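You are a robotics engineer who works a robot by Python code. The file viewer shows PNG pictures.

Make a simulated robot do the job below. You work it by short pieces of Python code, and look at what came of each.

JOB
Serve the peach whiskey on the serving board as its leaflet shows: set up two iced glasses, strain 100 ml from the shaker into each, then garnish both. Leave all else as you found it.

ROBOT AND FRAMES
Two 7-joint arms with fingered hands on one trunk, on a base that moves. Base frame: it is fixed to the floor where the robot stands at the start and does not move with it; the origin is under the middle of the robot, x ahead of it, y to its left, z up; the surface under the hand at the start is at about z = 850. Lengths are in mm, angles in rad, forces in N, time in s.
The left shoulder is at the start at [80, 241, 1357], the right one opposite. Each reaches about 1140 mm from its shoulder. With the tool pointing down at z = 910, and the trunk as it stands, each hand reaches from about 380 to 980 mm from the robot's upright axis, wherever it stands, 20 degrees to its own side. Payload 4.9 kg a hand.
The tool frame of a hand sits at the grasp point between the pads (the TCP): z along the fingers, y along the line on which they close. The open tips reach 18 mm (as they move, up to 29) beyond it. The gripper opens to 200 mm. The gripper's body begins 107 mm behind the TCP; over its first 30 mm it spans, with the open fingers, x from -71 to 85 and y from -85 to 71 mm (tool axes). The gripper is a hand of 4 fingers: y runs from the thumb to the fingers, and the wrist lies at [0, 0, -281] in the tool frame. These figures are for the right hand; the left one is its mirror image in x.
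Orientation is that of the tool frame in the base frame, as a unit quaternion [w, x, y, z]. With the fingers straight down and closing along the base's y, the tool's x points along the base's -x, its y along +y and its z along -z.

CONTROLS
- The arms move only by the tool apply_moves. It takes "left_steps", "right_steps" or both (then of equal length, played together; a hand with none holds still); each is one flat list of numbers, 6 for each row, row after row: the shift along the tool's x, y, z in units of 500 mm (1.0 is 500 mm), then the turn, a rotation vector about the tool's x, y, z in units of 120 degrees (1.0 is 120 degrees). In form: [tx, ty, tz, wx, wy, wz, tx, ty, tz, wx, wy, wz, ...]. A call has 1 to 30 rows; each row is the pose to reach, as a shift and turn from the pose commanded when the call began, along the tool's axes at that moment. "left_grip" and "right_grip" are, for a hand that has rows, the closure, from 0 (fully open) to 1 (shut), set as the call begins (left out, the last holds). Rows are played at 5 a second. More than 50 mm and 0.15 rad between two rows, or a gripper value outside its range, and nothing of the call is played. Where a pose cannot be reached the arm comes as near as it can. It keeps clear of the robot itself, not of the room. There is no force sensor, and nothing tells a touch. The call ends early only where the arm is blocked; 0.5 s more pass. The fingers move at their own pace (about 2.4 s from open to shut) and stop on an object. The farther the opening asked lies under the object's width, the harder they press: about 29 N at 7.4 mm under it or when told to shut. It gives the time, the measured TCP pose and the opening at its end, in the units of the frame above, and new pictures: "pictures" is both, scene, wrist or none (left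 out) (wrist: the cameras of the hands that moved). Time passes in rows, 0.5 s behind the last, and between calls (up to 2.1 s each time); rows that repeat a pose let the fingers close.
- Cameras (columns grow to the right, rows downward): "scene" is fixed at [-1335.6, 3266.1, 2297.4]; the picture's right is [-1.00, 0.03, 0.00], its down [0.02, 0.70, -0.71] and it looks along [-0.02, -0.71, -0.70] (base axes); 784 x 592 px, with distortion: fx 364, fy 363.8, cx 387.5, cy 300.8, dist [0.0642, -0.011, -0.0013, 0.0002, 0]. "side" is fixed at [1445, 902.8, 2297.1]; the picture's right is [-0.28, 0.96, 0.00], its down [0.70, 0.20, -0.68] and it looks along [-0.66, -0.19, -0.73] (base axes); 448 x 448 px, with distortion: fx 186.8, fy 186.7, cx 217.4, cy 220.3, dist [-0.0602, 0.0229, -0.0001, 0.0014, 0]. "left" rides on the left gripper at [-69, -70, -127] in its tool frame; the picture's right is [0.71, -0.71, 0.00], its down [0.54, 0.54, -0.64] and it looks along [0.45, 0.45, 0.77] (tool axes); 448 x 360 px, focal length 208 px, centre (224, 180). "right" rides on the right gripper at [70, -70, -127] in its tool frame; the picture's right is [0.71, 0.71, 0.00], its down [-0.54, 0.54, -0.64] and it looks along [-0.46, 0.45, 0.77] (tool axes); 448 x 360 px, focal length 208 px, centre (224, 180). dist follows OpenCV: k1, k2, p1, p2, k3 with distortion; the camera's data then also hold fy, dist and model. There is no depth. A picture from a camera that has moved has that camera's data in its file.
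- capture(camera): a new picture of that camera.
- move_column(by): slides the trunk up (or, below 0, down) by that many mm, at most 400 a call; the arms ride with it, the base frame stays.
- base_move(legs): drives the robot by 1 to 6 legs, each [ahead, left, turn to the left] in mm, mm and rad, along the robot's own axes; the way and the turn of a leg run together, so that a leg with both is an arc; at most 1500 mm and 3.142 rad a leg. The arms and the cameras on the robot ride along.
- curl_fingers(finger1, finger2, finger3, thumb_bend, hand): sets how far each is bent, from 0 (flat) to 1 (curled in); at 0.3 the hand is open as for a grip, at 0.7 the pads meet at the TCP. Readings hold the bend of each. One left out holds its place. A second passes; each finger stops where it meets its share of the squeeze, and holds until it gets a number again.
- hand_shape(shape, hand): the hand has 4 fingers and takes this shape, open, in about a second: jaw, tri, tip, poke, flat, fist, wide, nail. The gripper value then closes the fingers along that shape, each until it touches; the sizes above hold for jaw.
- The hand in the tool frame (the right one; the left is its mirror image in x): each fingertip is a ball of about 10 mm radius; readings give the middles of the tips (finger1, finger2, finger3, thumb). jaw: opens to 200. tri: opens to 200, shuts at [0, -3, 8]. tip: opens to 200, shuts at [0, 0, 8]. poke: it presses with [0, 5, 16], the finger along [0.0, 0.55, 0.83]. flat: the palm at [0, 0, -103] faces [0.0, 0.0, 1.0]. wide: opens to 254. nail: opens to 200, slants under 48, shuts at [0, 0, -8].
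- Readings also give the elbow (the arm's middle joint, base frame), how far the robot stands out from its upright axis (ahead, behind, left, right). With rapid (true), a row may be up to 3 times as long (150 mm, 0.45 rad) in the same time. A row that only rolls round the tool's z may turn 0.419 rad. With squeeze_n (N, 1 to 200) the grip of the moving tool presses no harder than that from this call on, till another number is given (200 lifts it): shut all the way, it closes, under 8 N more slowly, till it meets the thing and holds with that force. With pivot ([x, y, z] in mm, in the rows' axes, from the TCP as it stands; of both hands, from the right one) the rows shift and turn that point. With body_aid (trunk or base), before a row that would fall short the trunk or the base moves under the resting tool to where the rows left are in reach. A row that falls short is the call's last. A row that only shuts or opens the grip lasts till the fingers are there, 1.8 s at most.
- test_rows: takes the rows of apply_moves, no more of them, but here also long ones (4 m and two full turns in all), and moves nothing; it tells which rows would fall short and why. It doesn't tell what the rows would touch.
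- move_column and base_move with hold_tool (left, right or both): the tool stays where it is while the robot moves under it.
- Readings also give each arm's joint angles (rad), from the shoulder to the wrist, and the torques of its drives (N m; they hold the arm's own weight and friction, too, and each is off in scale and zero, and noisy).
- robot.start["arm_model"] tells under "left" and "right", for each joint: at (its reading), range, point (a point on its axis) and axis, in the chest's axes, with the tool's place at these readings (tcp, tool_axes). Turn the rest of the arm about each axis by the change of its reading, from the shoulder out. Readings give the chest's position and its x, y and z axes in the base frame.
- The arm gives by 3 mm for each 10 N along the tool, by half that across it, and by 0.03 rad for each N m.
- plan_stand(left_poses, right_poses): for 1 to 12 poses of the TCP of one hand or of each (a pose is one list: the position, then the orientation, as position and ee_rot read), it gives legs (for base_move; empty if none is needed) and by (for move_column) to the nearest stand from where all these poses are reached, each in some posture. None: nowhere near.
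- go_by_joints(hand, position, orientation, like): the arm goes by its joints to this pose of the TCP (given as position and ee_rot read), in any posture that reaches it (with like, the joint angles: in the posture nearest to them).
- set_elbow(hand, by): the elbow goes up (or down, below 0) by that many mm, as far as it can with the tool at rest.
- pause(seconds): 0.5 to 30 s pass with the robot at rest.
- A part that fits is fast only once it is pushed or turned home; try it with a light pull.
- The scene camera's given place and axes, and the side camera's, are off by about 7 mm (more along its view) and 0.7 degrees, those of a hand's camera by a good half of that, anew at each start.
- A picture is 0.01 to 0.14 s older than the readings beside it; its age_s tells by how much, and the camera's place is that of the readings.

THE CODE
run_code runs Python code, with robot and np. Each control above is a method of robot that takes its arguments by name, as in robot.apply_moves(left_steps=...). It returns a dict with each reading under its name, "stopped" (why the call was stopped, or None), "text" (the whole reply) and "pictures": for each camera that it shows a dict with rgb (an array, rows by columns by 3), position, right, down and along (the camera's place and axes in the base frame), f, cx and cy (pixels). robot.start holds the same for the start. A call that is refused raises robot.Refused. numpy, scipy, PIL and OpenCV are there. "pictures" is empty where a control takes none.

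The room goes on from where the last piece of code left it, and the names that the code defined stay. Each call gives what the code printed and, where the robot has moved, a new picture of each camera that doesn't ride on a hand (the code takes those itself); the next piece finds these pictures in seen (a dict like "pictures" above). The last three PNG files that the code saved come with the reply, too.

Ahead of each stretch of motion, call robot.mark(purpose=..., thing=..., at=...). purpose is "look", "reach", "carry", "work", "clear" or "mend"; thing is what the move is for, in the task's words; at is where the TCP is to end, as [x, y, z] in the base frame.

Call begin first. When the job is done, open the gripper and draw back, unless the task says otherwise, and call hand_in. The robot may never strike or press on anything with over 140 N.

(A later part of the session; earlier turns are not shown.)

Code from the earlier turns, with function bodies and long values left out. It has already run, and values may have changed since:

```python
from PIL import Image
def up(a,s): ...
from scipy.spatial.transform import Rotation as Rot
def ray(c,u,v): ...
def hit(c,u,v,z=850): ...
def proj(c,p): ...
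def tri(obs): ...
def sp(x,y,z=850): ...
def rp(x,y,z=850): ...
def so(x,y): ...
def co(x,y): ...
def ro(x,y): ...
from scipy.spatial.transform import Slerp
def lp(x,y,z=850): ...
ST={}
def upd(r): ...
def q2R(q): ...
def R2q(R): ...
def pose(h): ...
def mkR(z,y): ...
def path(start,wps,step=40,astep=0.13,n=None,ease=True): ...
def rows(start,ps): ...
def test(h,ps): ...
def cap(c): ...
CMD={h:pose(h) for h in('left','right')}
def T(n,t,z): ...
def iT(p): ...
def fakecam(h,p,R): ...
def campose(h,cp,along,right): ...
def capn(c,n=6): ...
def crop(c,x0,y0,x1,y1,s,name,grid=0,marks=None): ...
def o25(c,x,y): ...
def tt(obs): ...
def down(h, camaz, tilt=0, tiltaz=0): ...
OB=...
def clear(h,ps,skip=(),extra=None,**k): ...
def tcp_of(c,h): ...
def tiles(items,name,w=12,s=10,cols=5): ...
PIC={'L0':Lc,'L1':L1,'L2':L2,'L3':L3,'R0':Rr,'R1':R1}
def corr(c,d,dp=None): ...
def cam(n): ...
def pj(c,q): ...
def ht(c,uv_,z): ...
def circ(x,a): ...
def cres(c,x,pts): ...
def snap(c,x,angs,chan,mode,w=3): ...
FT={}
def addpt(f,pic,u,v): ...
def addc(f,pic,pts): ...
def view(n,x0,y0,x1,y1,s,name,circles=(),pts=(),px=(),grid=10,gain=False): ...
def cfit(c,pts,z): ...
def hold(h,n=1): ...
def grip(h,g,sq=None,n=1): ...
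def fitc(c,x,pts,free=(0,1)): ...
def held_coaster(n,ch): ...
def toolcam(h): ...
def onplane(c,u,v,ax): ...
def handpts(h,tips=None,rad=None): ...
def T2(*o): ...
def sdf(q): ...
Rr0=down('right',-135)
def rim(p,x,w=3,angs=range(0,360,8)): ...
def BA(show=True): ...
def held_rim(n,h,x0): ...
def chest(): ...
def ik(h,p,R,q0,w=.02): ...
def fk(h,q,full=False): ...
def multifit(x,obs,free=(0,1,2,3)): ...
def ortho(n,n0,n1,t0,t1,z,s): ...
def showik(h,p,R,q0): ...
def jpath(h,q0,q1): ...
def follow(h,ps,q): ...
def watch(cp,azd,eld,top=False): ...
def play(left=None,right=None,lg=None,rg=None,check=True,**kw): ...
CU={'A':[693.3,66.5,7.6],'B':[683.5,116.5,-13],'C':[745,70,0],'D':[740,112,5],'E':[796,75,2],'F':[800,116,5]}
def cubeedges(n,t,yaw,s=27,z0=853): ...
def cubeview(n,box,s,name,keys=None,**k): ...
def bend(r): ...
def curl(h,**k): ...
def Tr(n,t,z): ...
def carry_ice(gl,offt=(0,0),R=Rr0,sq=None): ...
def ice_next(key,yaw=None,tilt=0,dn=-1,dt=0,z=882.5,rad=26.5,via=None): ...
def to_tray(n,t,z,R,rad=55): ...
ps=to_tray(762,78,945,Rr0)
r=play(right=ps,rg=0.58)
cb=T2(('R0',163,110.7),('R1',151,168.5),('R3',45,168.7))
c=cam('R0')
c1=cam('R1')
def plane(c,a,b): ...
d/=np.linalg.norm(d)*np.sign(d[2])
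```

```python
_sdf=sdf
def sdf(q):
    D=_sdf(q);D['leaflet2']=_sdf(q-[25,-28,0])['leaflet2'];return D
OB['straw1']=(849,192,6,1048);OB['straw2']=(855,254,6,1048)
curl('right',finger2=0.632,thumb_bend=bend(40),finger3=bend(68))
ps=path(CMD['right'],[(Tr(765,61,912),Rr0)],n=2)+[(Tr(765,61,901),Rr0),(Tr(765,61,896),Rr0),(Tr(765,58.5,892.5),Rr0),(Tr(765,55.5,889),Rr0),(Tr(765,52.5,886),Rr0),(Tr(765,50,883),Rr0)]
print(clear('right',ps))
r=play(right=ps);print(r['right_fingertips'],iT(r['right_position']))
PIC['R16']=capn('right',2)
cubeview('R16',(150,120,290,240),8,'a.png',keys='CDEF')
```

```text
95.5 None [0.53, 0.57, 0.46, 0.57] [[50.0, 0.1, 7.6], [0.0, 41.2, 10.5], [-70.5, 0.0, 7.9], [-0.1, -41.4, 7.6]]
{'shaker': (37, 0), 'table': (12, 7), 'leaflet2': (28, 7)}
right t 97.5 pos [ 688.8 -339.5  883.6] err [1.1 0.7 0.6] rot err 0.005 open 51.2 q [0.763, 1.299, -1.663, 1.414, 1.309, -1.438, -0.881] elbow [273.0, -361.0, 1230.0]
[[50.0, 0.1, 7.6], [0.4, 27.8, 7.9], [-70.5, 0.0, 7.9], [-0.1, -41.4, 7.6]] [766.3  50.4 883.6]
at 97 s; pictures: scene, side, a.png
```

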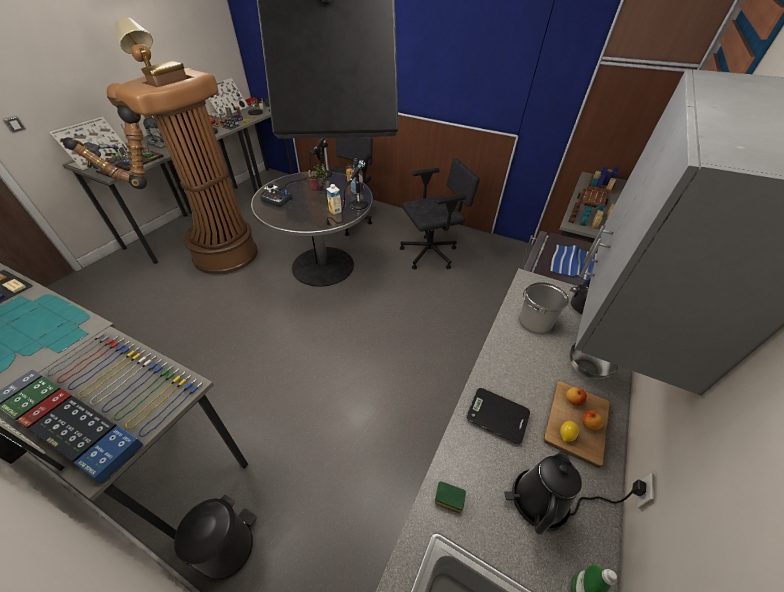

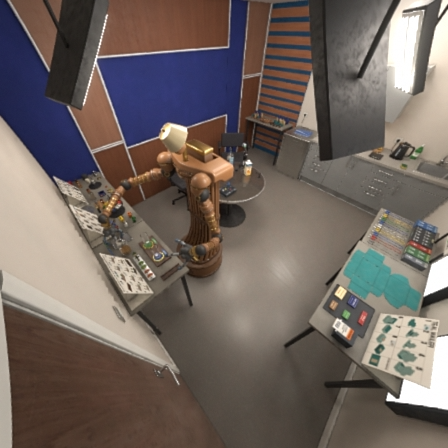

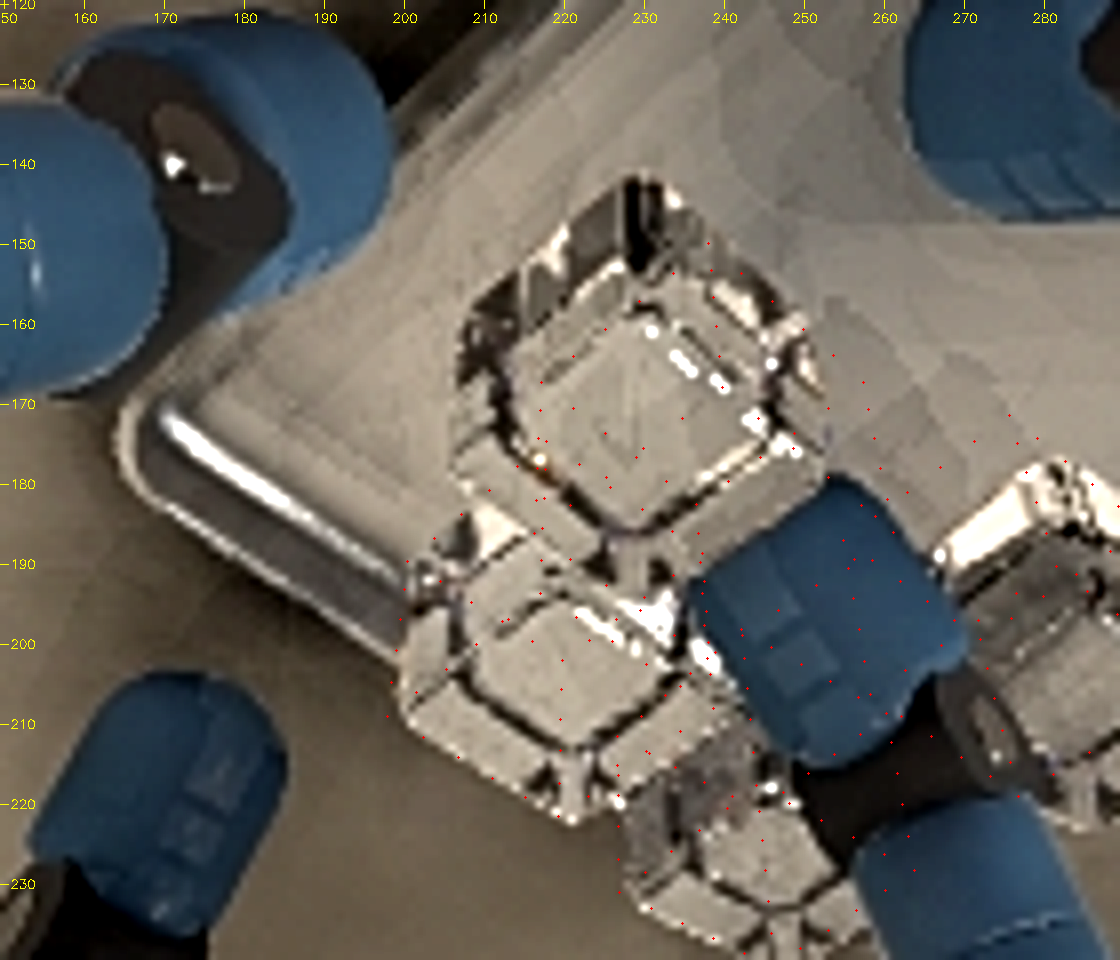

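```python
r=curl('right',finger2=0.75,thumb_bend=0.75)
def wait_closed(h,i,j,w,mx=4):
    for k in range(mx):
        F=np.array(ST[h+'_fingertips']);d=np.linalg.norm(F[i]-F[j])-20
        if d<w: break
        r=upd(robot.pause(seconds=0.6));print(r['time'],r[h+'_fingertips'])
    return (F[i]+F[j])/2,d
print(wait_closed('right',1,3,28))
PIC['R17']=capn('right',2)
cubeview('R17',(150,120,290,240),8,'a.png',keys='EF')
```

```text
98.7 None [0.53, 0.65, 0.46, 0.65] [[50.0, 0.1, 7.6], [0.6, 22.8, 7.8], [-70.5, 0.0, 7.9], [0.3, -24.5, 9.8]]
(array([ 0.4, -0.8,  8.8]), np.float64(27.34321493096978))
at 99 s; pictures: scene, side, a.png
```

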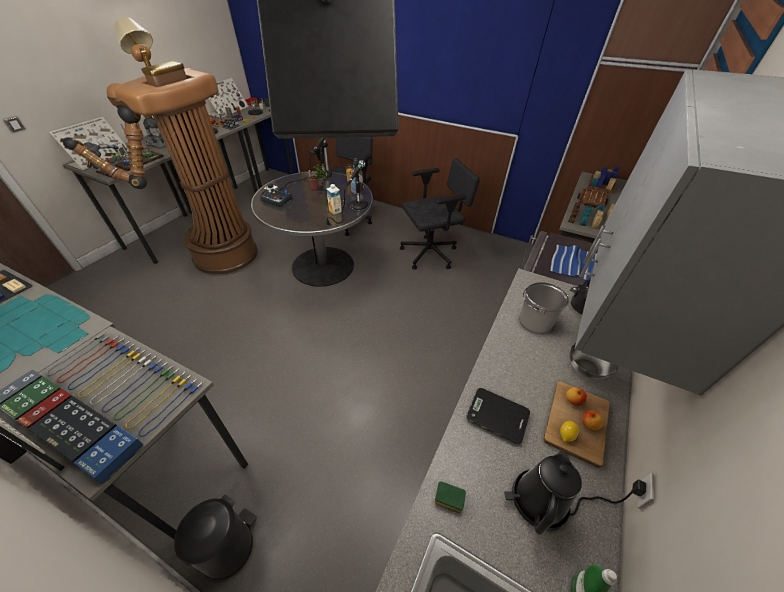

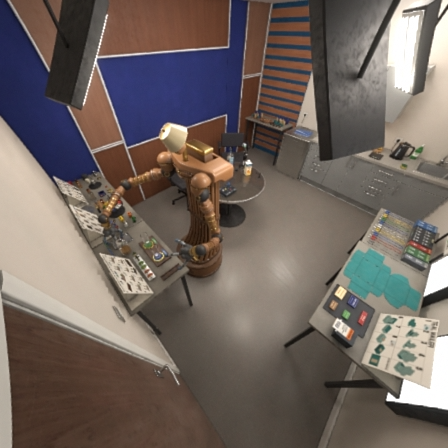

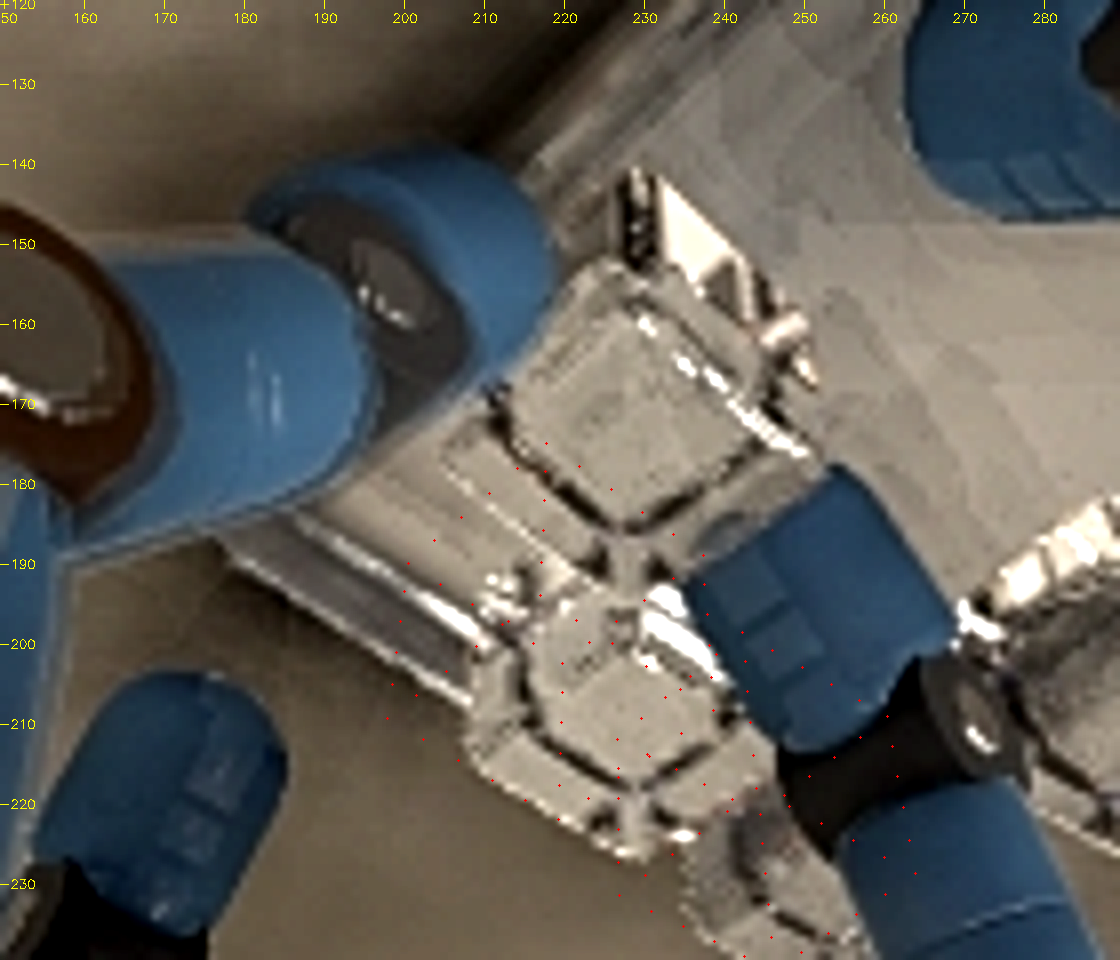

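```python
r=carry_ice('gG',(0,-1));print(r['right_fingertips'],iT(r['right_position']))
PIC['R18']=capn('right',2)
view('R18',130,60,320,240,6,'a.png',circles=[FT['gG']],gain=True)
```

```text
13 {'table': (37, 0), 'leaflet2': (47, 0), 'shaker': (29, 8), 'glassG': (24, 11)}
right t 102.8 pos [ 649.7   -8.  1041.1] err [1.2 2.7 1.1] rot err 0.006 open 39.1 q [0.513, 1.431, -1.552, 2.005, 1.447, -1.649, -0.077] elbow [375.9, -321.3, 1295.2]
[[50.0, 0.1, 7.6], [-0.2, 28.3, 11.0], [-70.5, 0.0, 7.9], [-0.6, -16.5, 10.6]] [ 566.7  317.9 1041.1]
at 103 s; pictures: scene, side, a.png
```

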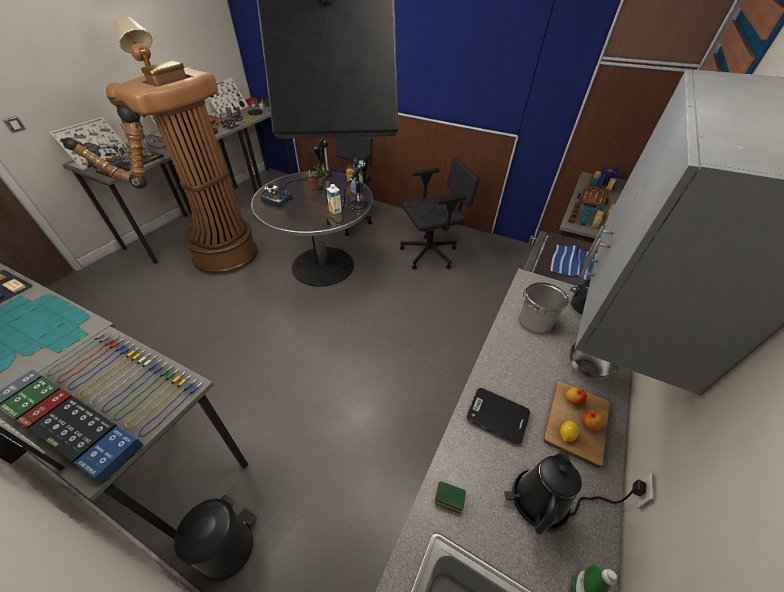

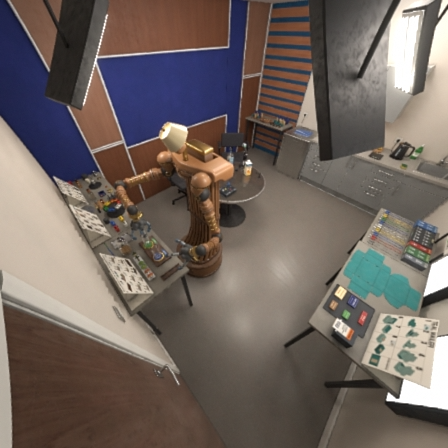

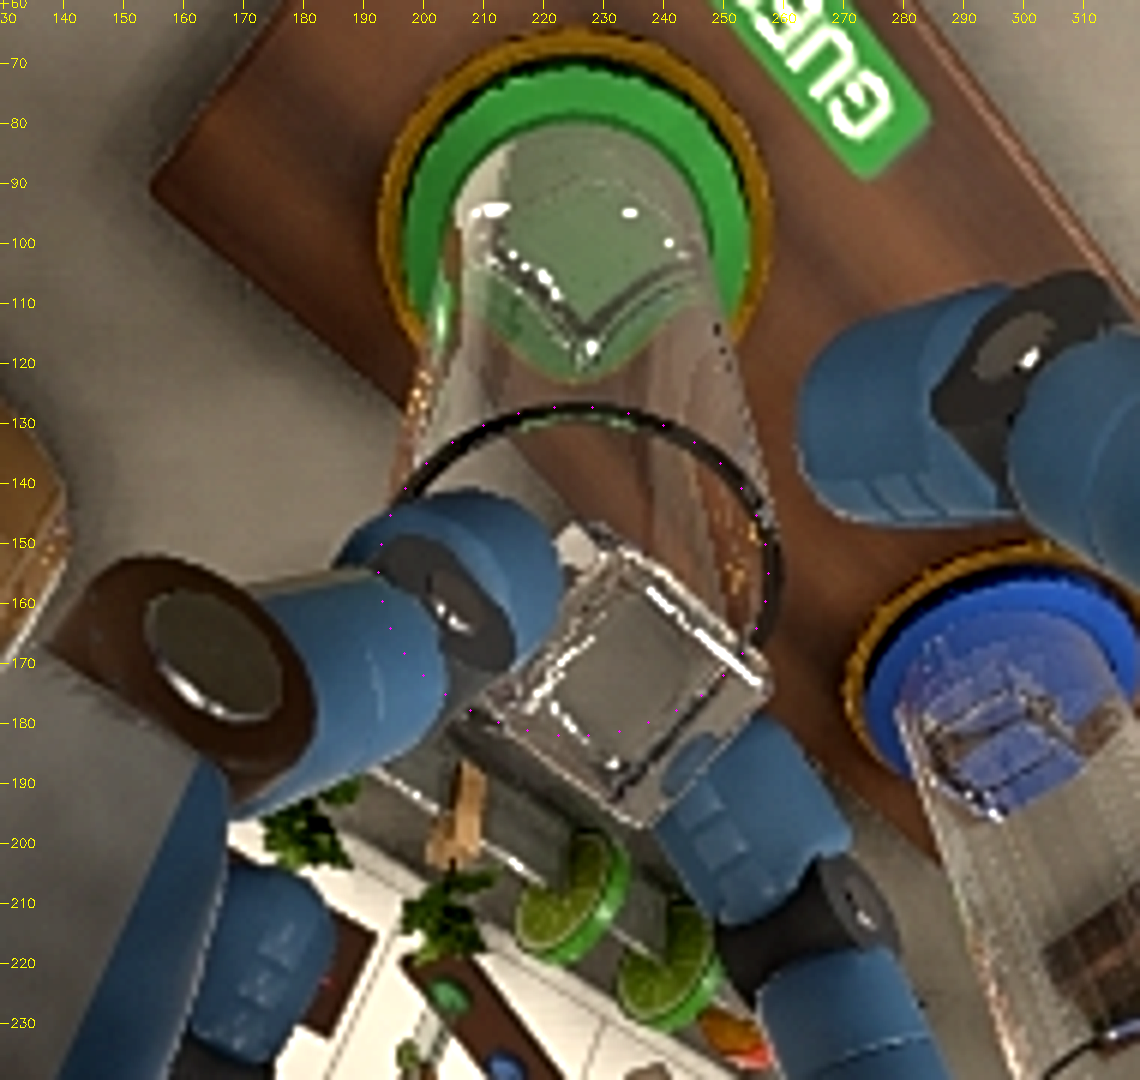

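```python
p,R=CMD['right']
r=play(right=path(CMD['right'],[(p+T(0,-8.5,0),R)],n=2))
robot.mark(purpose="clear",thing="an ice cube",at=list(CMD['right'][0]+[0,0,30]))
curl('right',finger2=0.59,thumb_bend=0.63)
PIC['R19']=capn('right',2);PIC['L23']=capn('left',2)
view('R19',130,60,320,240,6,'a.png',circles=[FT['gG']],gain=True)
view('L23',170,90,280,210,9,'b.png')
```

```text
right t 103.4 pos [ 644.3  -17.  1041.5] err [0.  1.  1.5] rot err 0.006 open 39.1 q [0.534, 1.429, -1.552, 2.014, 1.445, -1.649, -0.087] elbow [369.9, -326.4, 1300.6]
104.7 None [0.53, 0.58, 0.46, 0.64] [[50.0, 0.1, 7.6], [0.2, 36.8, 10.0], [-70.5, 0.0, 7.9], [0.1, -29.3, 9.8]]
at 105 s; pictures: scene, side, a.png, b.png
```

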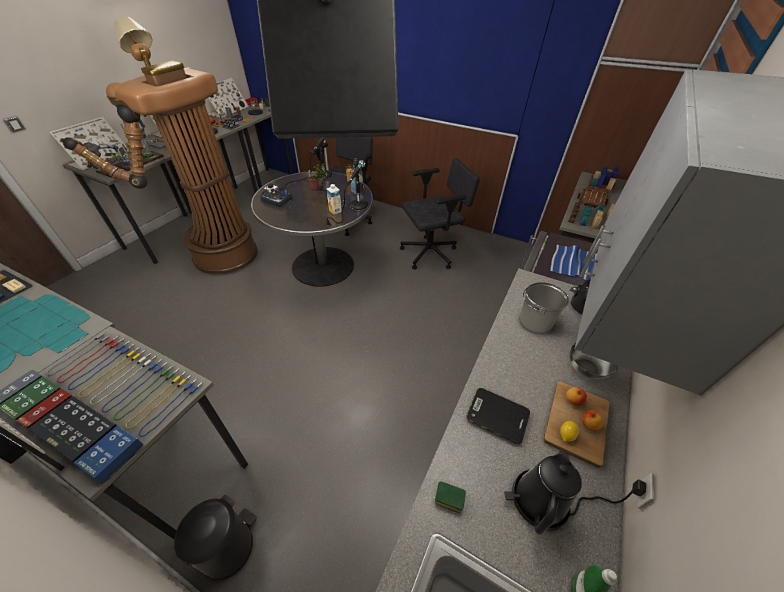

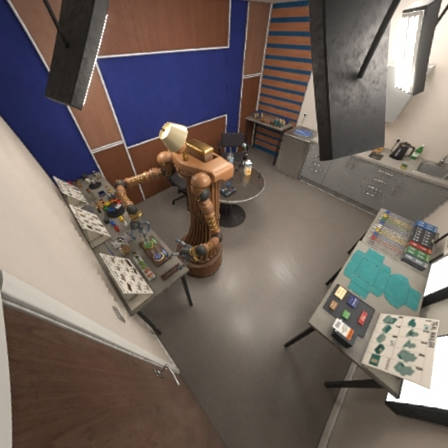

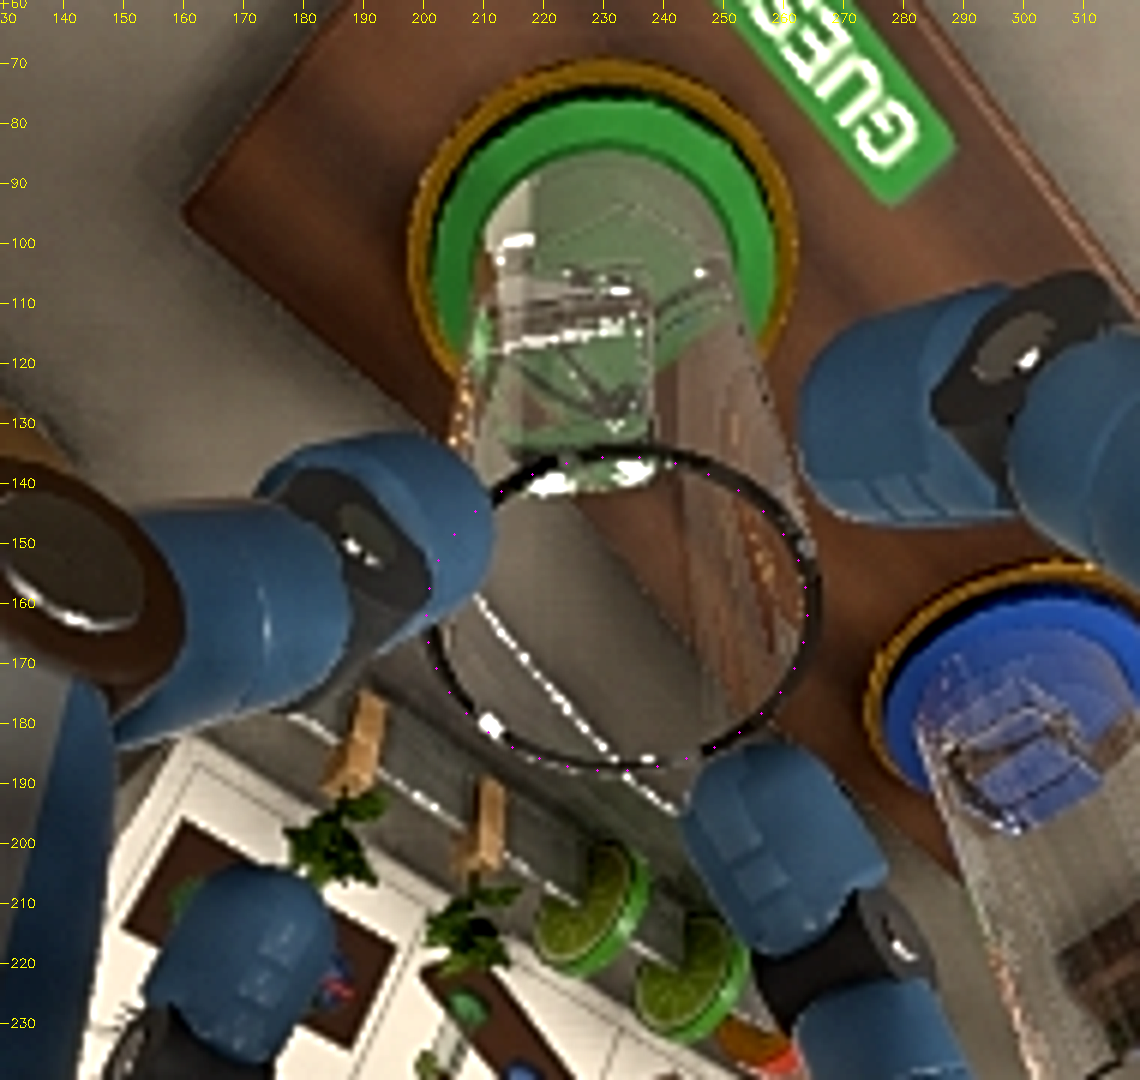

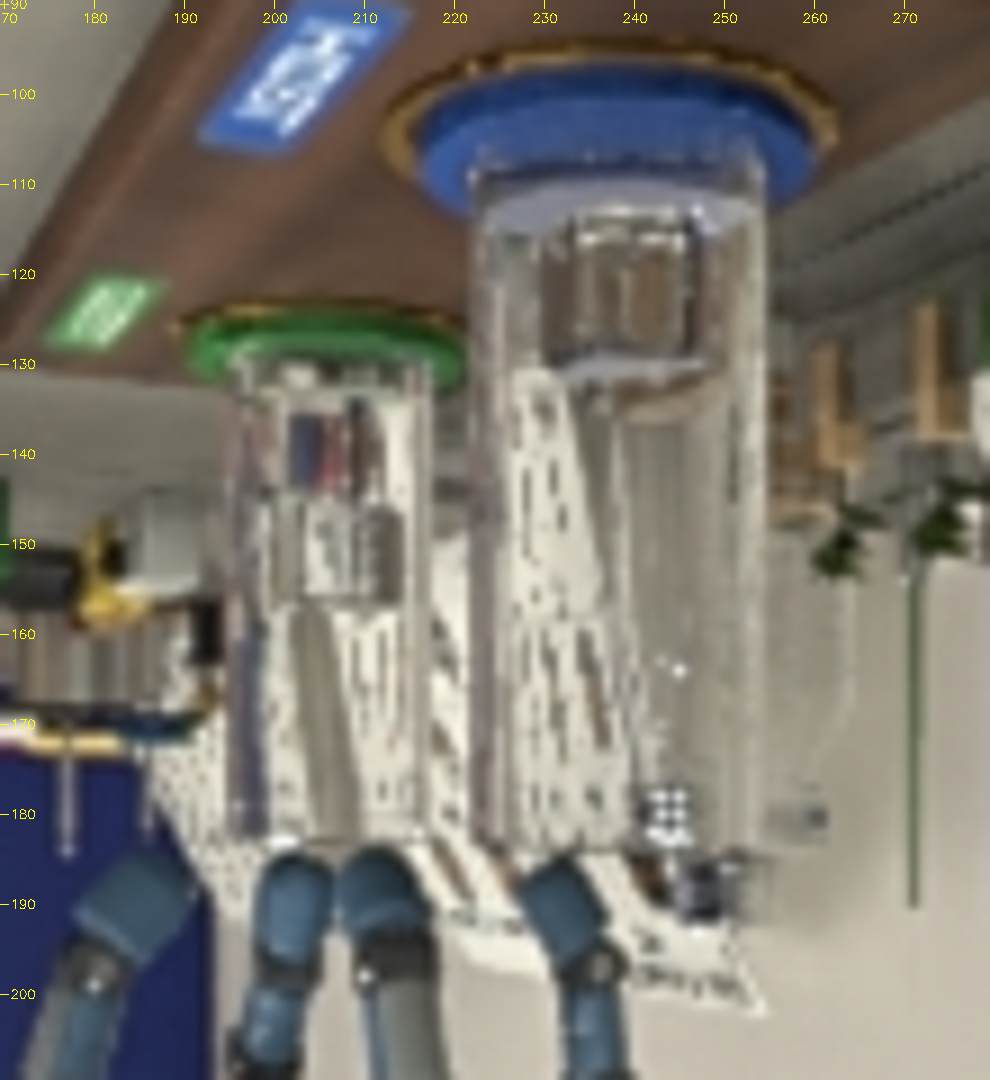

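```python
Rt=down('right',-135,10,90)
ps=to_tray(770,95,945,Rt)
robot.mark(purpose="reach",thing="an ice cube",at=list(T(755,130,883)))
r=play(right=ps,rg=0.62)
PIC['R20']=capn('right',3)
CU.update(D=[755,131,3],E=[797.5,86,2],F=[801,128,7])
cubeview('R20',(150,100,290,220),8,'a.png',keys='DEF')
Image.fromarray(ortho('R20',700,850,20,180,880,6)).save('b.png')
```

```text
11 {'glassG': (36, 0), 'shaker': (16, 9)}
right t 108.1 pos [ 715.9 -303.1  945.4] err [1.4 0.7 0.4] rot err 0.003 open 74.4 q [0.768, 1.299, -1.539, 1.442, 1.431, -1.456, -0.904] elbow [273.8, -366.1, 1238.7]
at 108 s; pictures: scene, side, a.png, b.png
```

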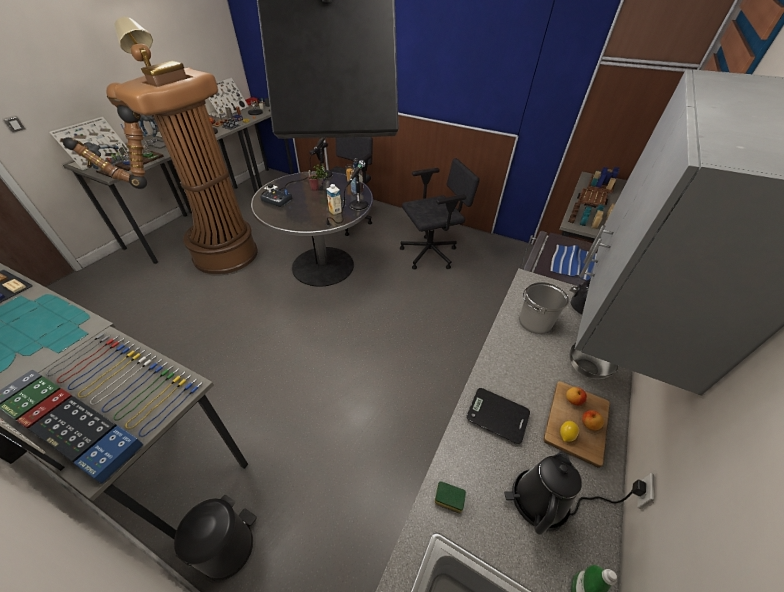

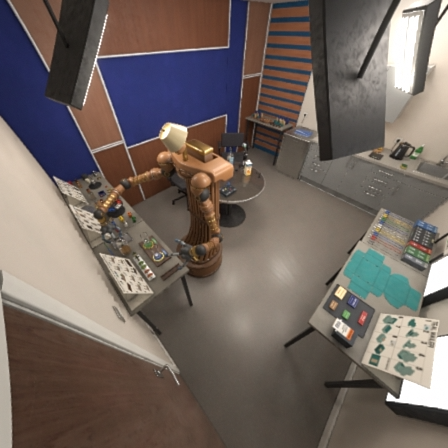

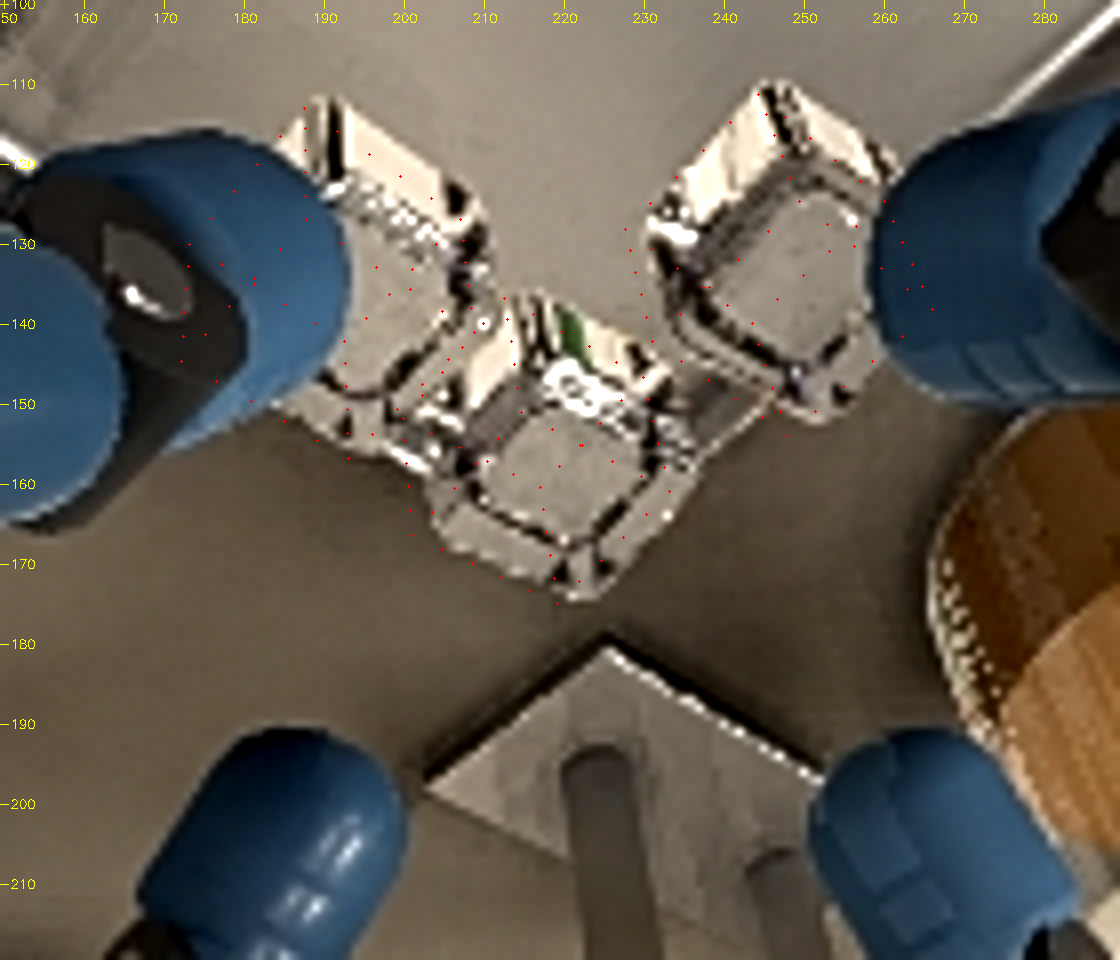

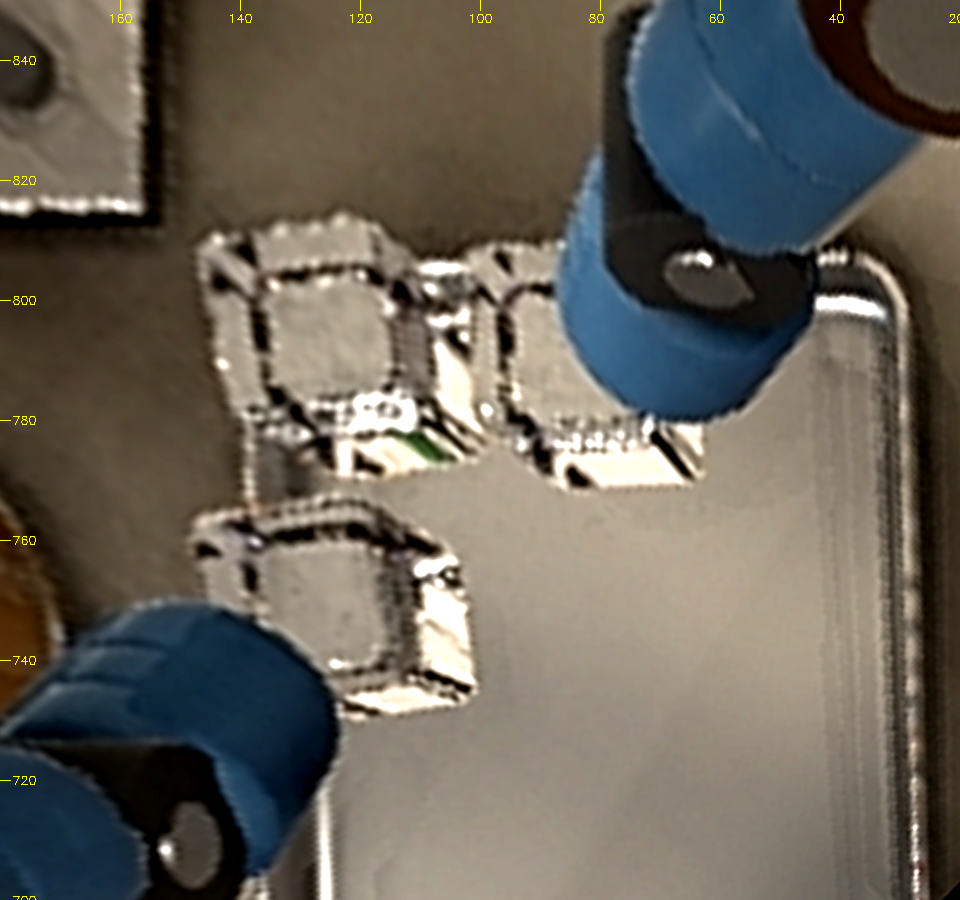

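```python
CU.update(D=[752.5,133.5,7],E=[795,89,1],F=[798.5,131,7])
prof=[(851,44),(875,45),(900,45),(930,45),(960,45)]
cs=[np.r_[746,233,z,r] for z,r in prof]
view('R20',250,130,380,300,6,'a.png',circles=cs)
view('R6',220,180,320,300,8,'b.png',circles=cs)
view('L12',110,215,220,320,8,'c.png',circles=cs)
```

```text
at 108 s; pictures: a.png, b.png, c.png
```

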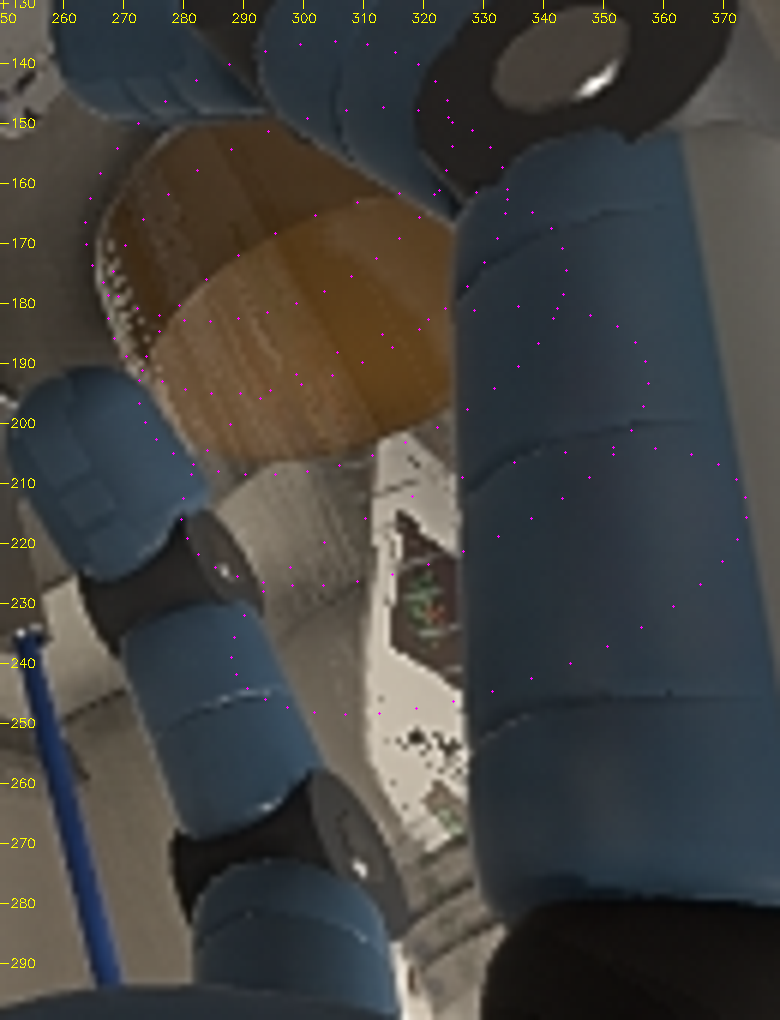

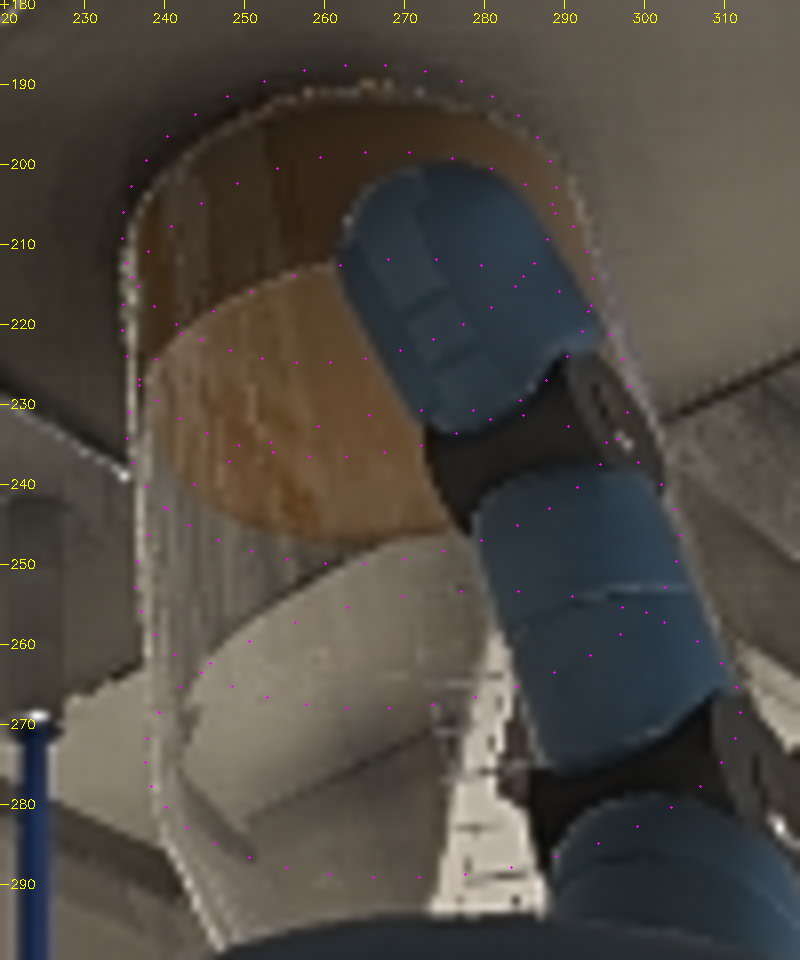

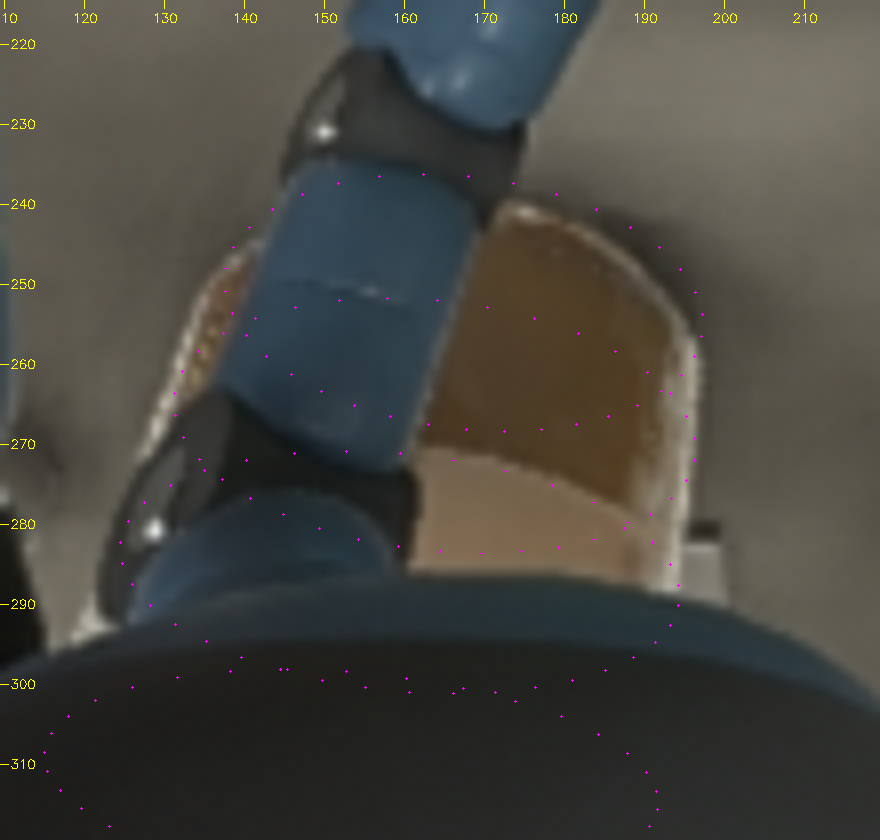

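```python
n,t,y=CU['E'];Re=down('right',-135-6)
robot.mark(purpose="reach",thing="an ice cube",at=list(T(n,t,884.5)))
curl('right',finger1=0.628,finger3=0.635,finger2=bend(86),thumb_bend=bend(40))
ps=path(CMD['right'],[(Tr(n-.5,t-1,912),Re)],n=4);ps+=path(ps[-1],[(Tr(n-.5,t-1,884.5),Re)],n=4)
print(clear('right',ps))
r=play(right=ps);print(r['right_fingertips'],iT(r['right_position']))
r=curl('right',finger1=0.75,finger3=0.75);print(wait_closed('right',0,2,28.5))
PIC['R21']=capn('right',2)
cubeview('R21',(150,120,310,250),7,'a.png',keys='DEF')
```

```text
109.4 None [0.6, 0.45, 0.59, 0.57] [[34.2, -0.2, 8.9], [0.6, 71.1, 10.9], [-37.0, -0.2, 9.7], [-0.3, -43.8, 8.1]]
{'shaker': (7, 0), 'straw1': (30, 7), 'table': (14, 7), 'leaflet2': (47, 7)}
right t 111.4 pos [ 731.9 -321.7  885.5] err [-0.4  0.4  1. ] rot err 0.005 open 36.3 q [0.649, 1.295, -1.627, 1.297, 1.318, -1.445, -0.791] elbow [320.1, -342.3, 1233.2]
[[30.5, -0.1, 8.4], [0.8, 87.4, 8.0], [-26.7, -0.1, 9.5], [-0.3, -43.8, 8.1]] [794.7  87.3 885.5]
112.7 None [0.63, 0.39, 0.64, 0.57] [[25.2, -0.4, 9.9], [0.8, 87.4, 8.0], [-22.5, 0.0, 10.3], [-0.3, -43.8, 8.1]]
(array([ 1.3, -0.2, 10.1]), np.float64(27.70335417976392))
at 113 s; pictures: scene, side, a.png
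```

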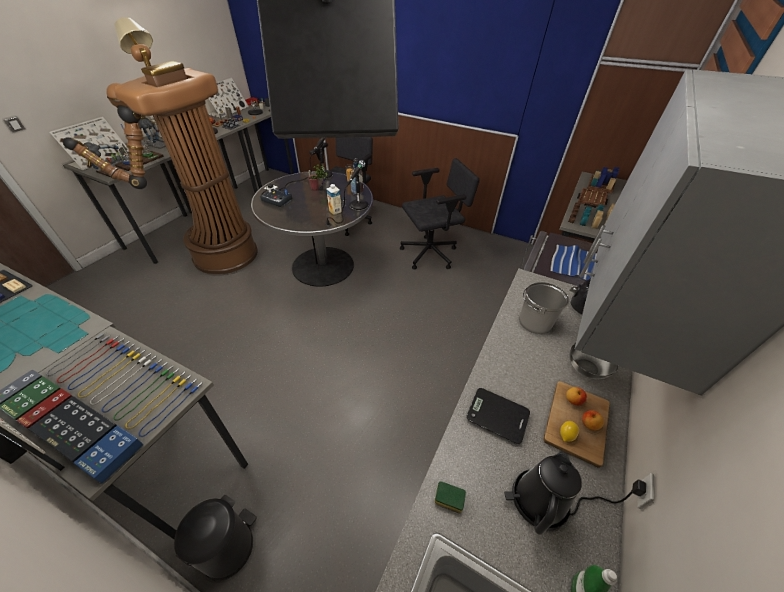

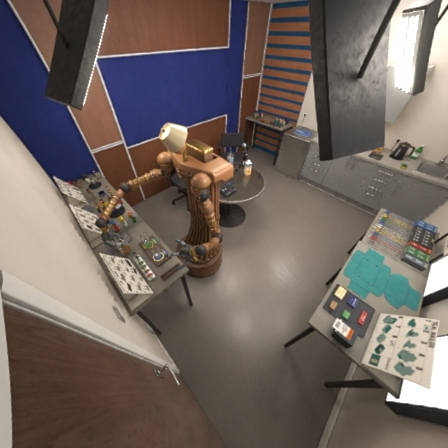

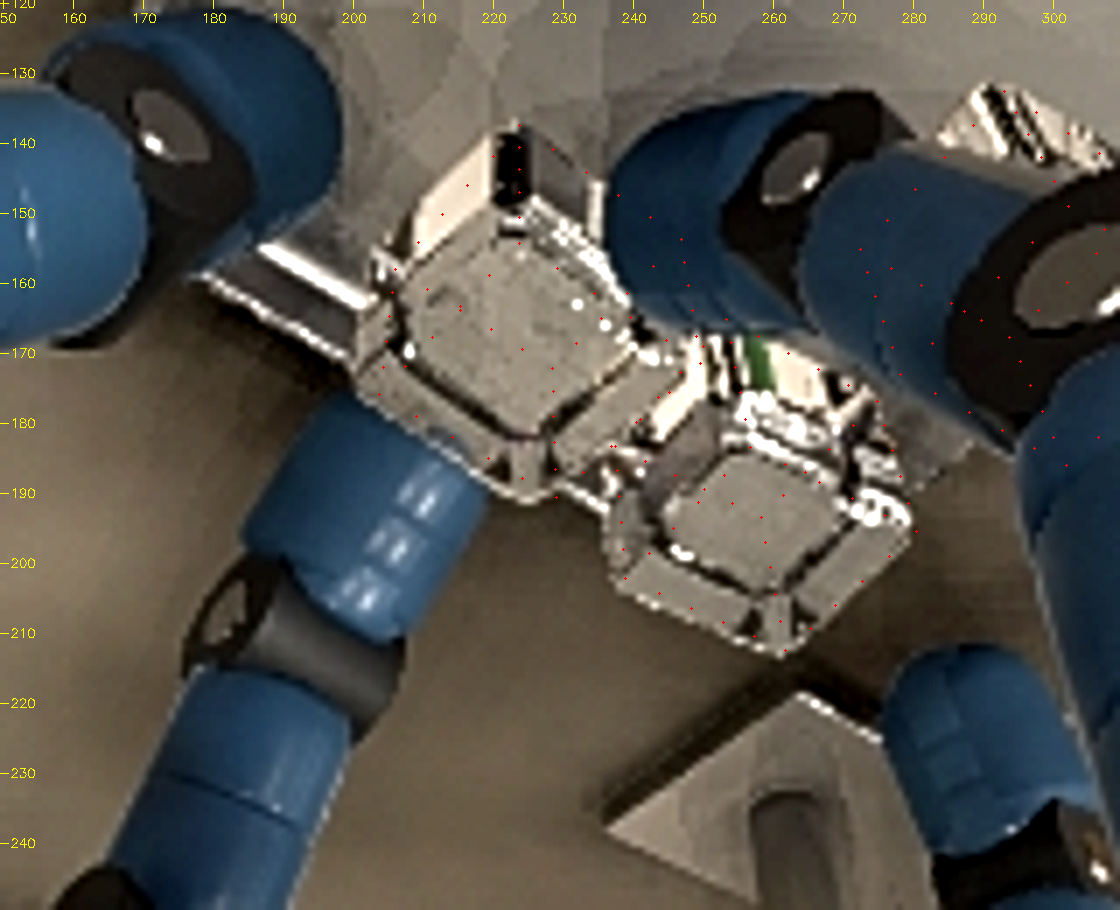

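```python
def carry_ice(gl,offt=(0,0),R=Rr0,tside=95,z=1040):
    p0=iT(CMD['right'][0]);R0=CMD['right'][1];g=FT[gl];S_=Slerp([0,1],Rot.concatenate([R0,R]))
    tn,tt_=g[0]+3.5-offt[0],g[1]-offt[1]
    w=[(T(p0[0]-1,p0[1]-2,p0[2]+30),R0),(T(p0[0]-35,min(p0[1],tside),985),S_(.15)),(T(675,min(p0[1],tside)+35,1055),S_(.5)),(T(600,200,1085),S_(.8))]
    if gl=='gH':w.append((T(572,350,1092),R))
    w+=[(Tr(tn,tt_-12,1070),R),(Tr(tn,tt_,z),R)]
    ps=path(CMD['right'],w,step=42)
    cl=clear('right',ps[:-1]);print(len(ps),cl);assert min(v[0] for v in cl.values())>8
    robot.mark(purpose="carry",thing="an ice cube",at=list(ps[-1][0]))
    return play(right=ps)
r=carry_ice('gH',(-1.5,0),tside=60,z=1041);print(r['right_fingertips'],iT(r['right_position']))
F=np.array(r['right_fingertips']);assert 23<F[0,0]-F[2,0]-20<30 and abs(F[0,0]+F[2,0])<9
PIC['R22']=capn('right',2)
robot.mark(purpose="clear",thing="an ice cube",at=list(CMD['right'][0]+[0,0,30]))
curl('right',finger1=0.61,finger3=0.62)
PIC['R23']=capn('right',2);PIC['L24']=capn('left',2)
view('R23',130,60,320,240,6,'a.png',circles=[FT['gH']],gain=True)
view('L24',170,90,280,210,9,'b.png')
```

```text
18 {'shaker': (15, 4), 'straw1': (28, 0), 'table': (38, 0), 'leaflet2': (50, 0), 'glassG': (52, 9), 'glassH': (23, 16)}
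right t 117.5 pos [ 742.9  144.3 1041.8] err [1.8 2.2 0.8] rot err 0.005 open 34.7 q [0.119, 1.45, -1.531, 1.696, 1.45, -1.621, 0.007] elbow [497.2, -193.1, 1306.7]
[[24.4, 1.0, 11.7], [0.8, 87.4, 8.0], [-21.3, 0.2, 10.6], [-0.3, -43.8, 8.1]] [ 571.2  496.4 1041.8]
118.8 None [0.59, 0.39, 0.61, 0.57] [[34.6, 0.0, 11.5], [0.8, 87.4, 8.0], [-31.4, -0.8, 10.1], [-0.3, -43.8, 8.1]]
at 119 s; pictures: scene, side, a.png, b.png
```

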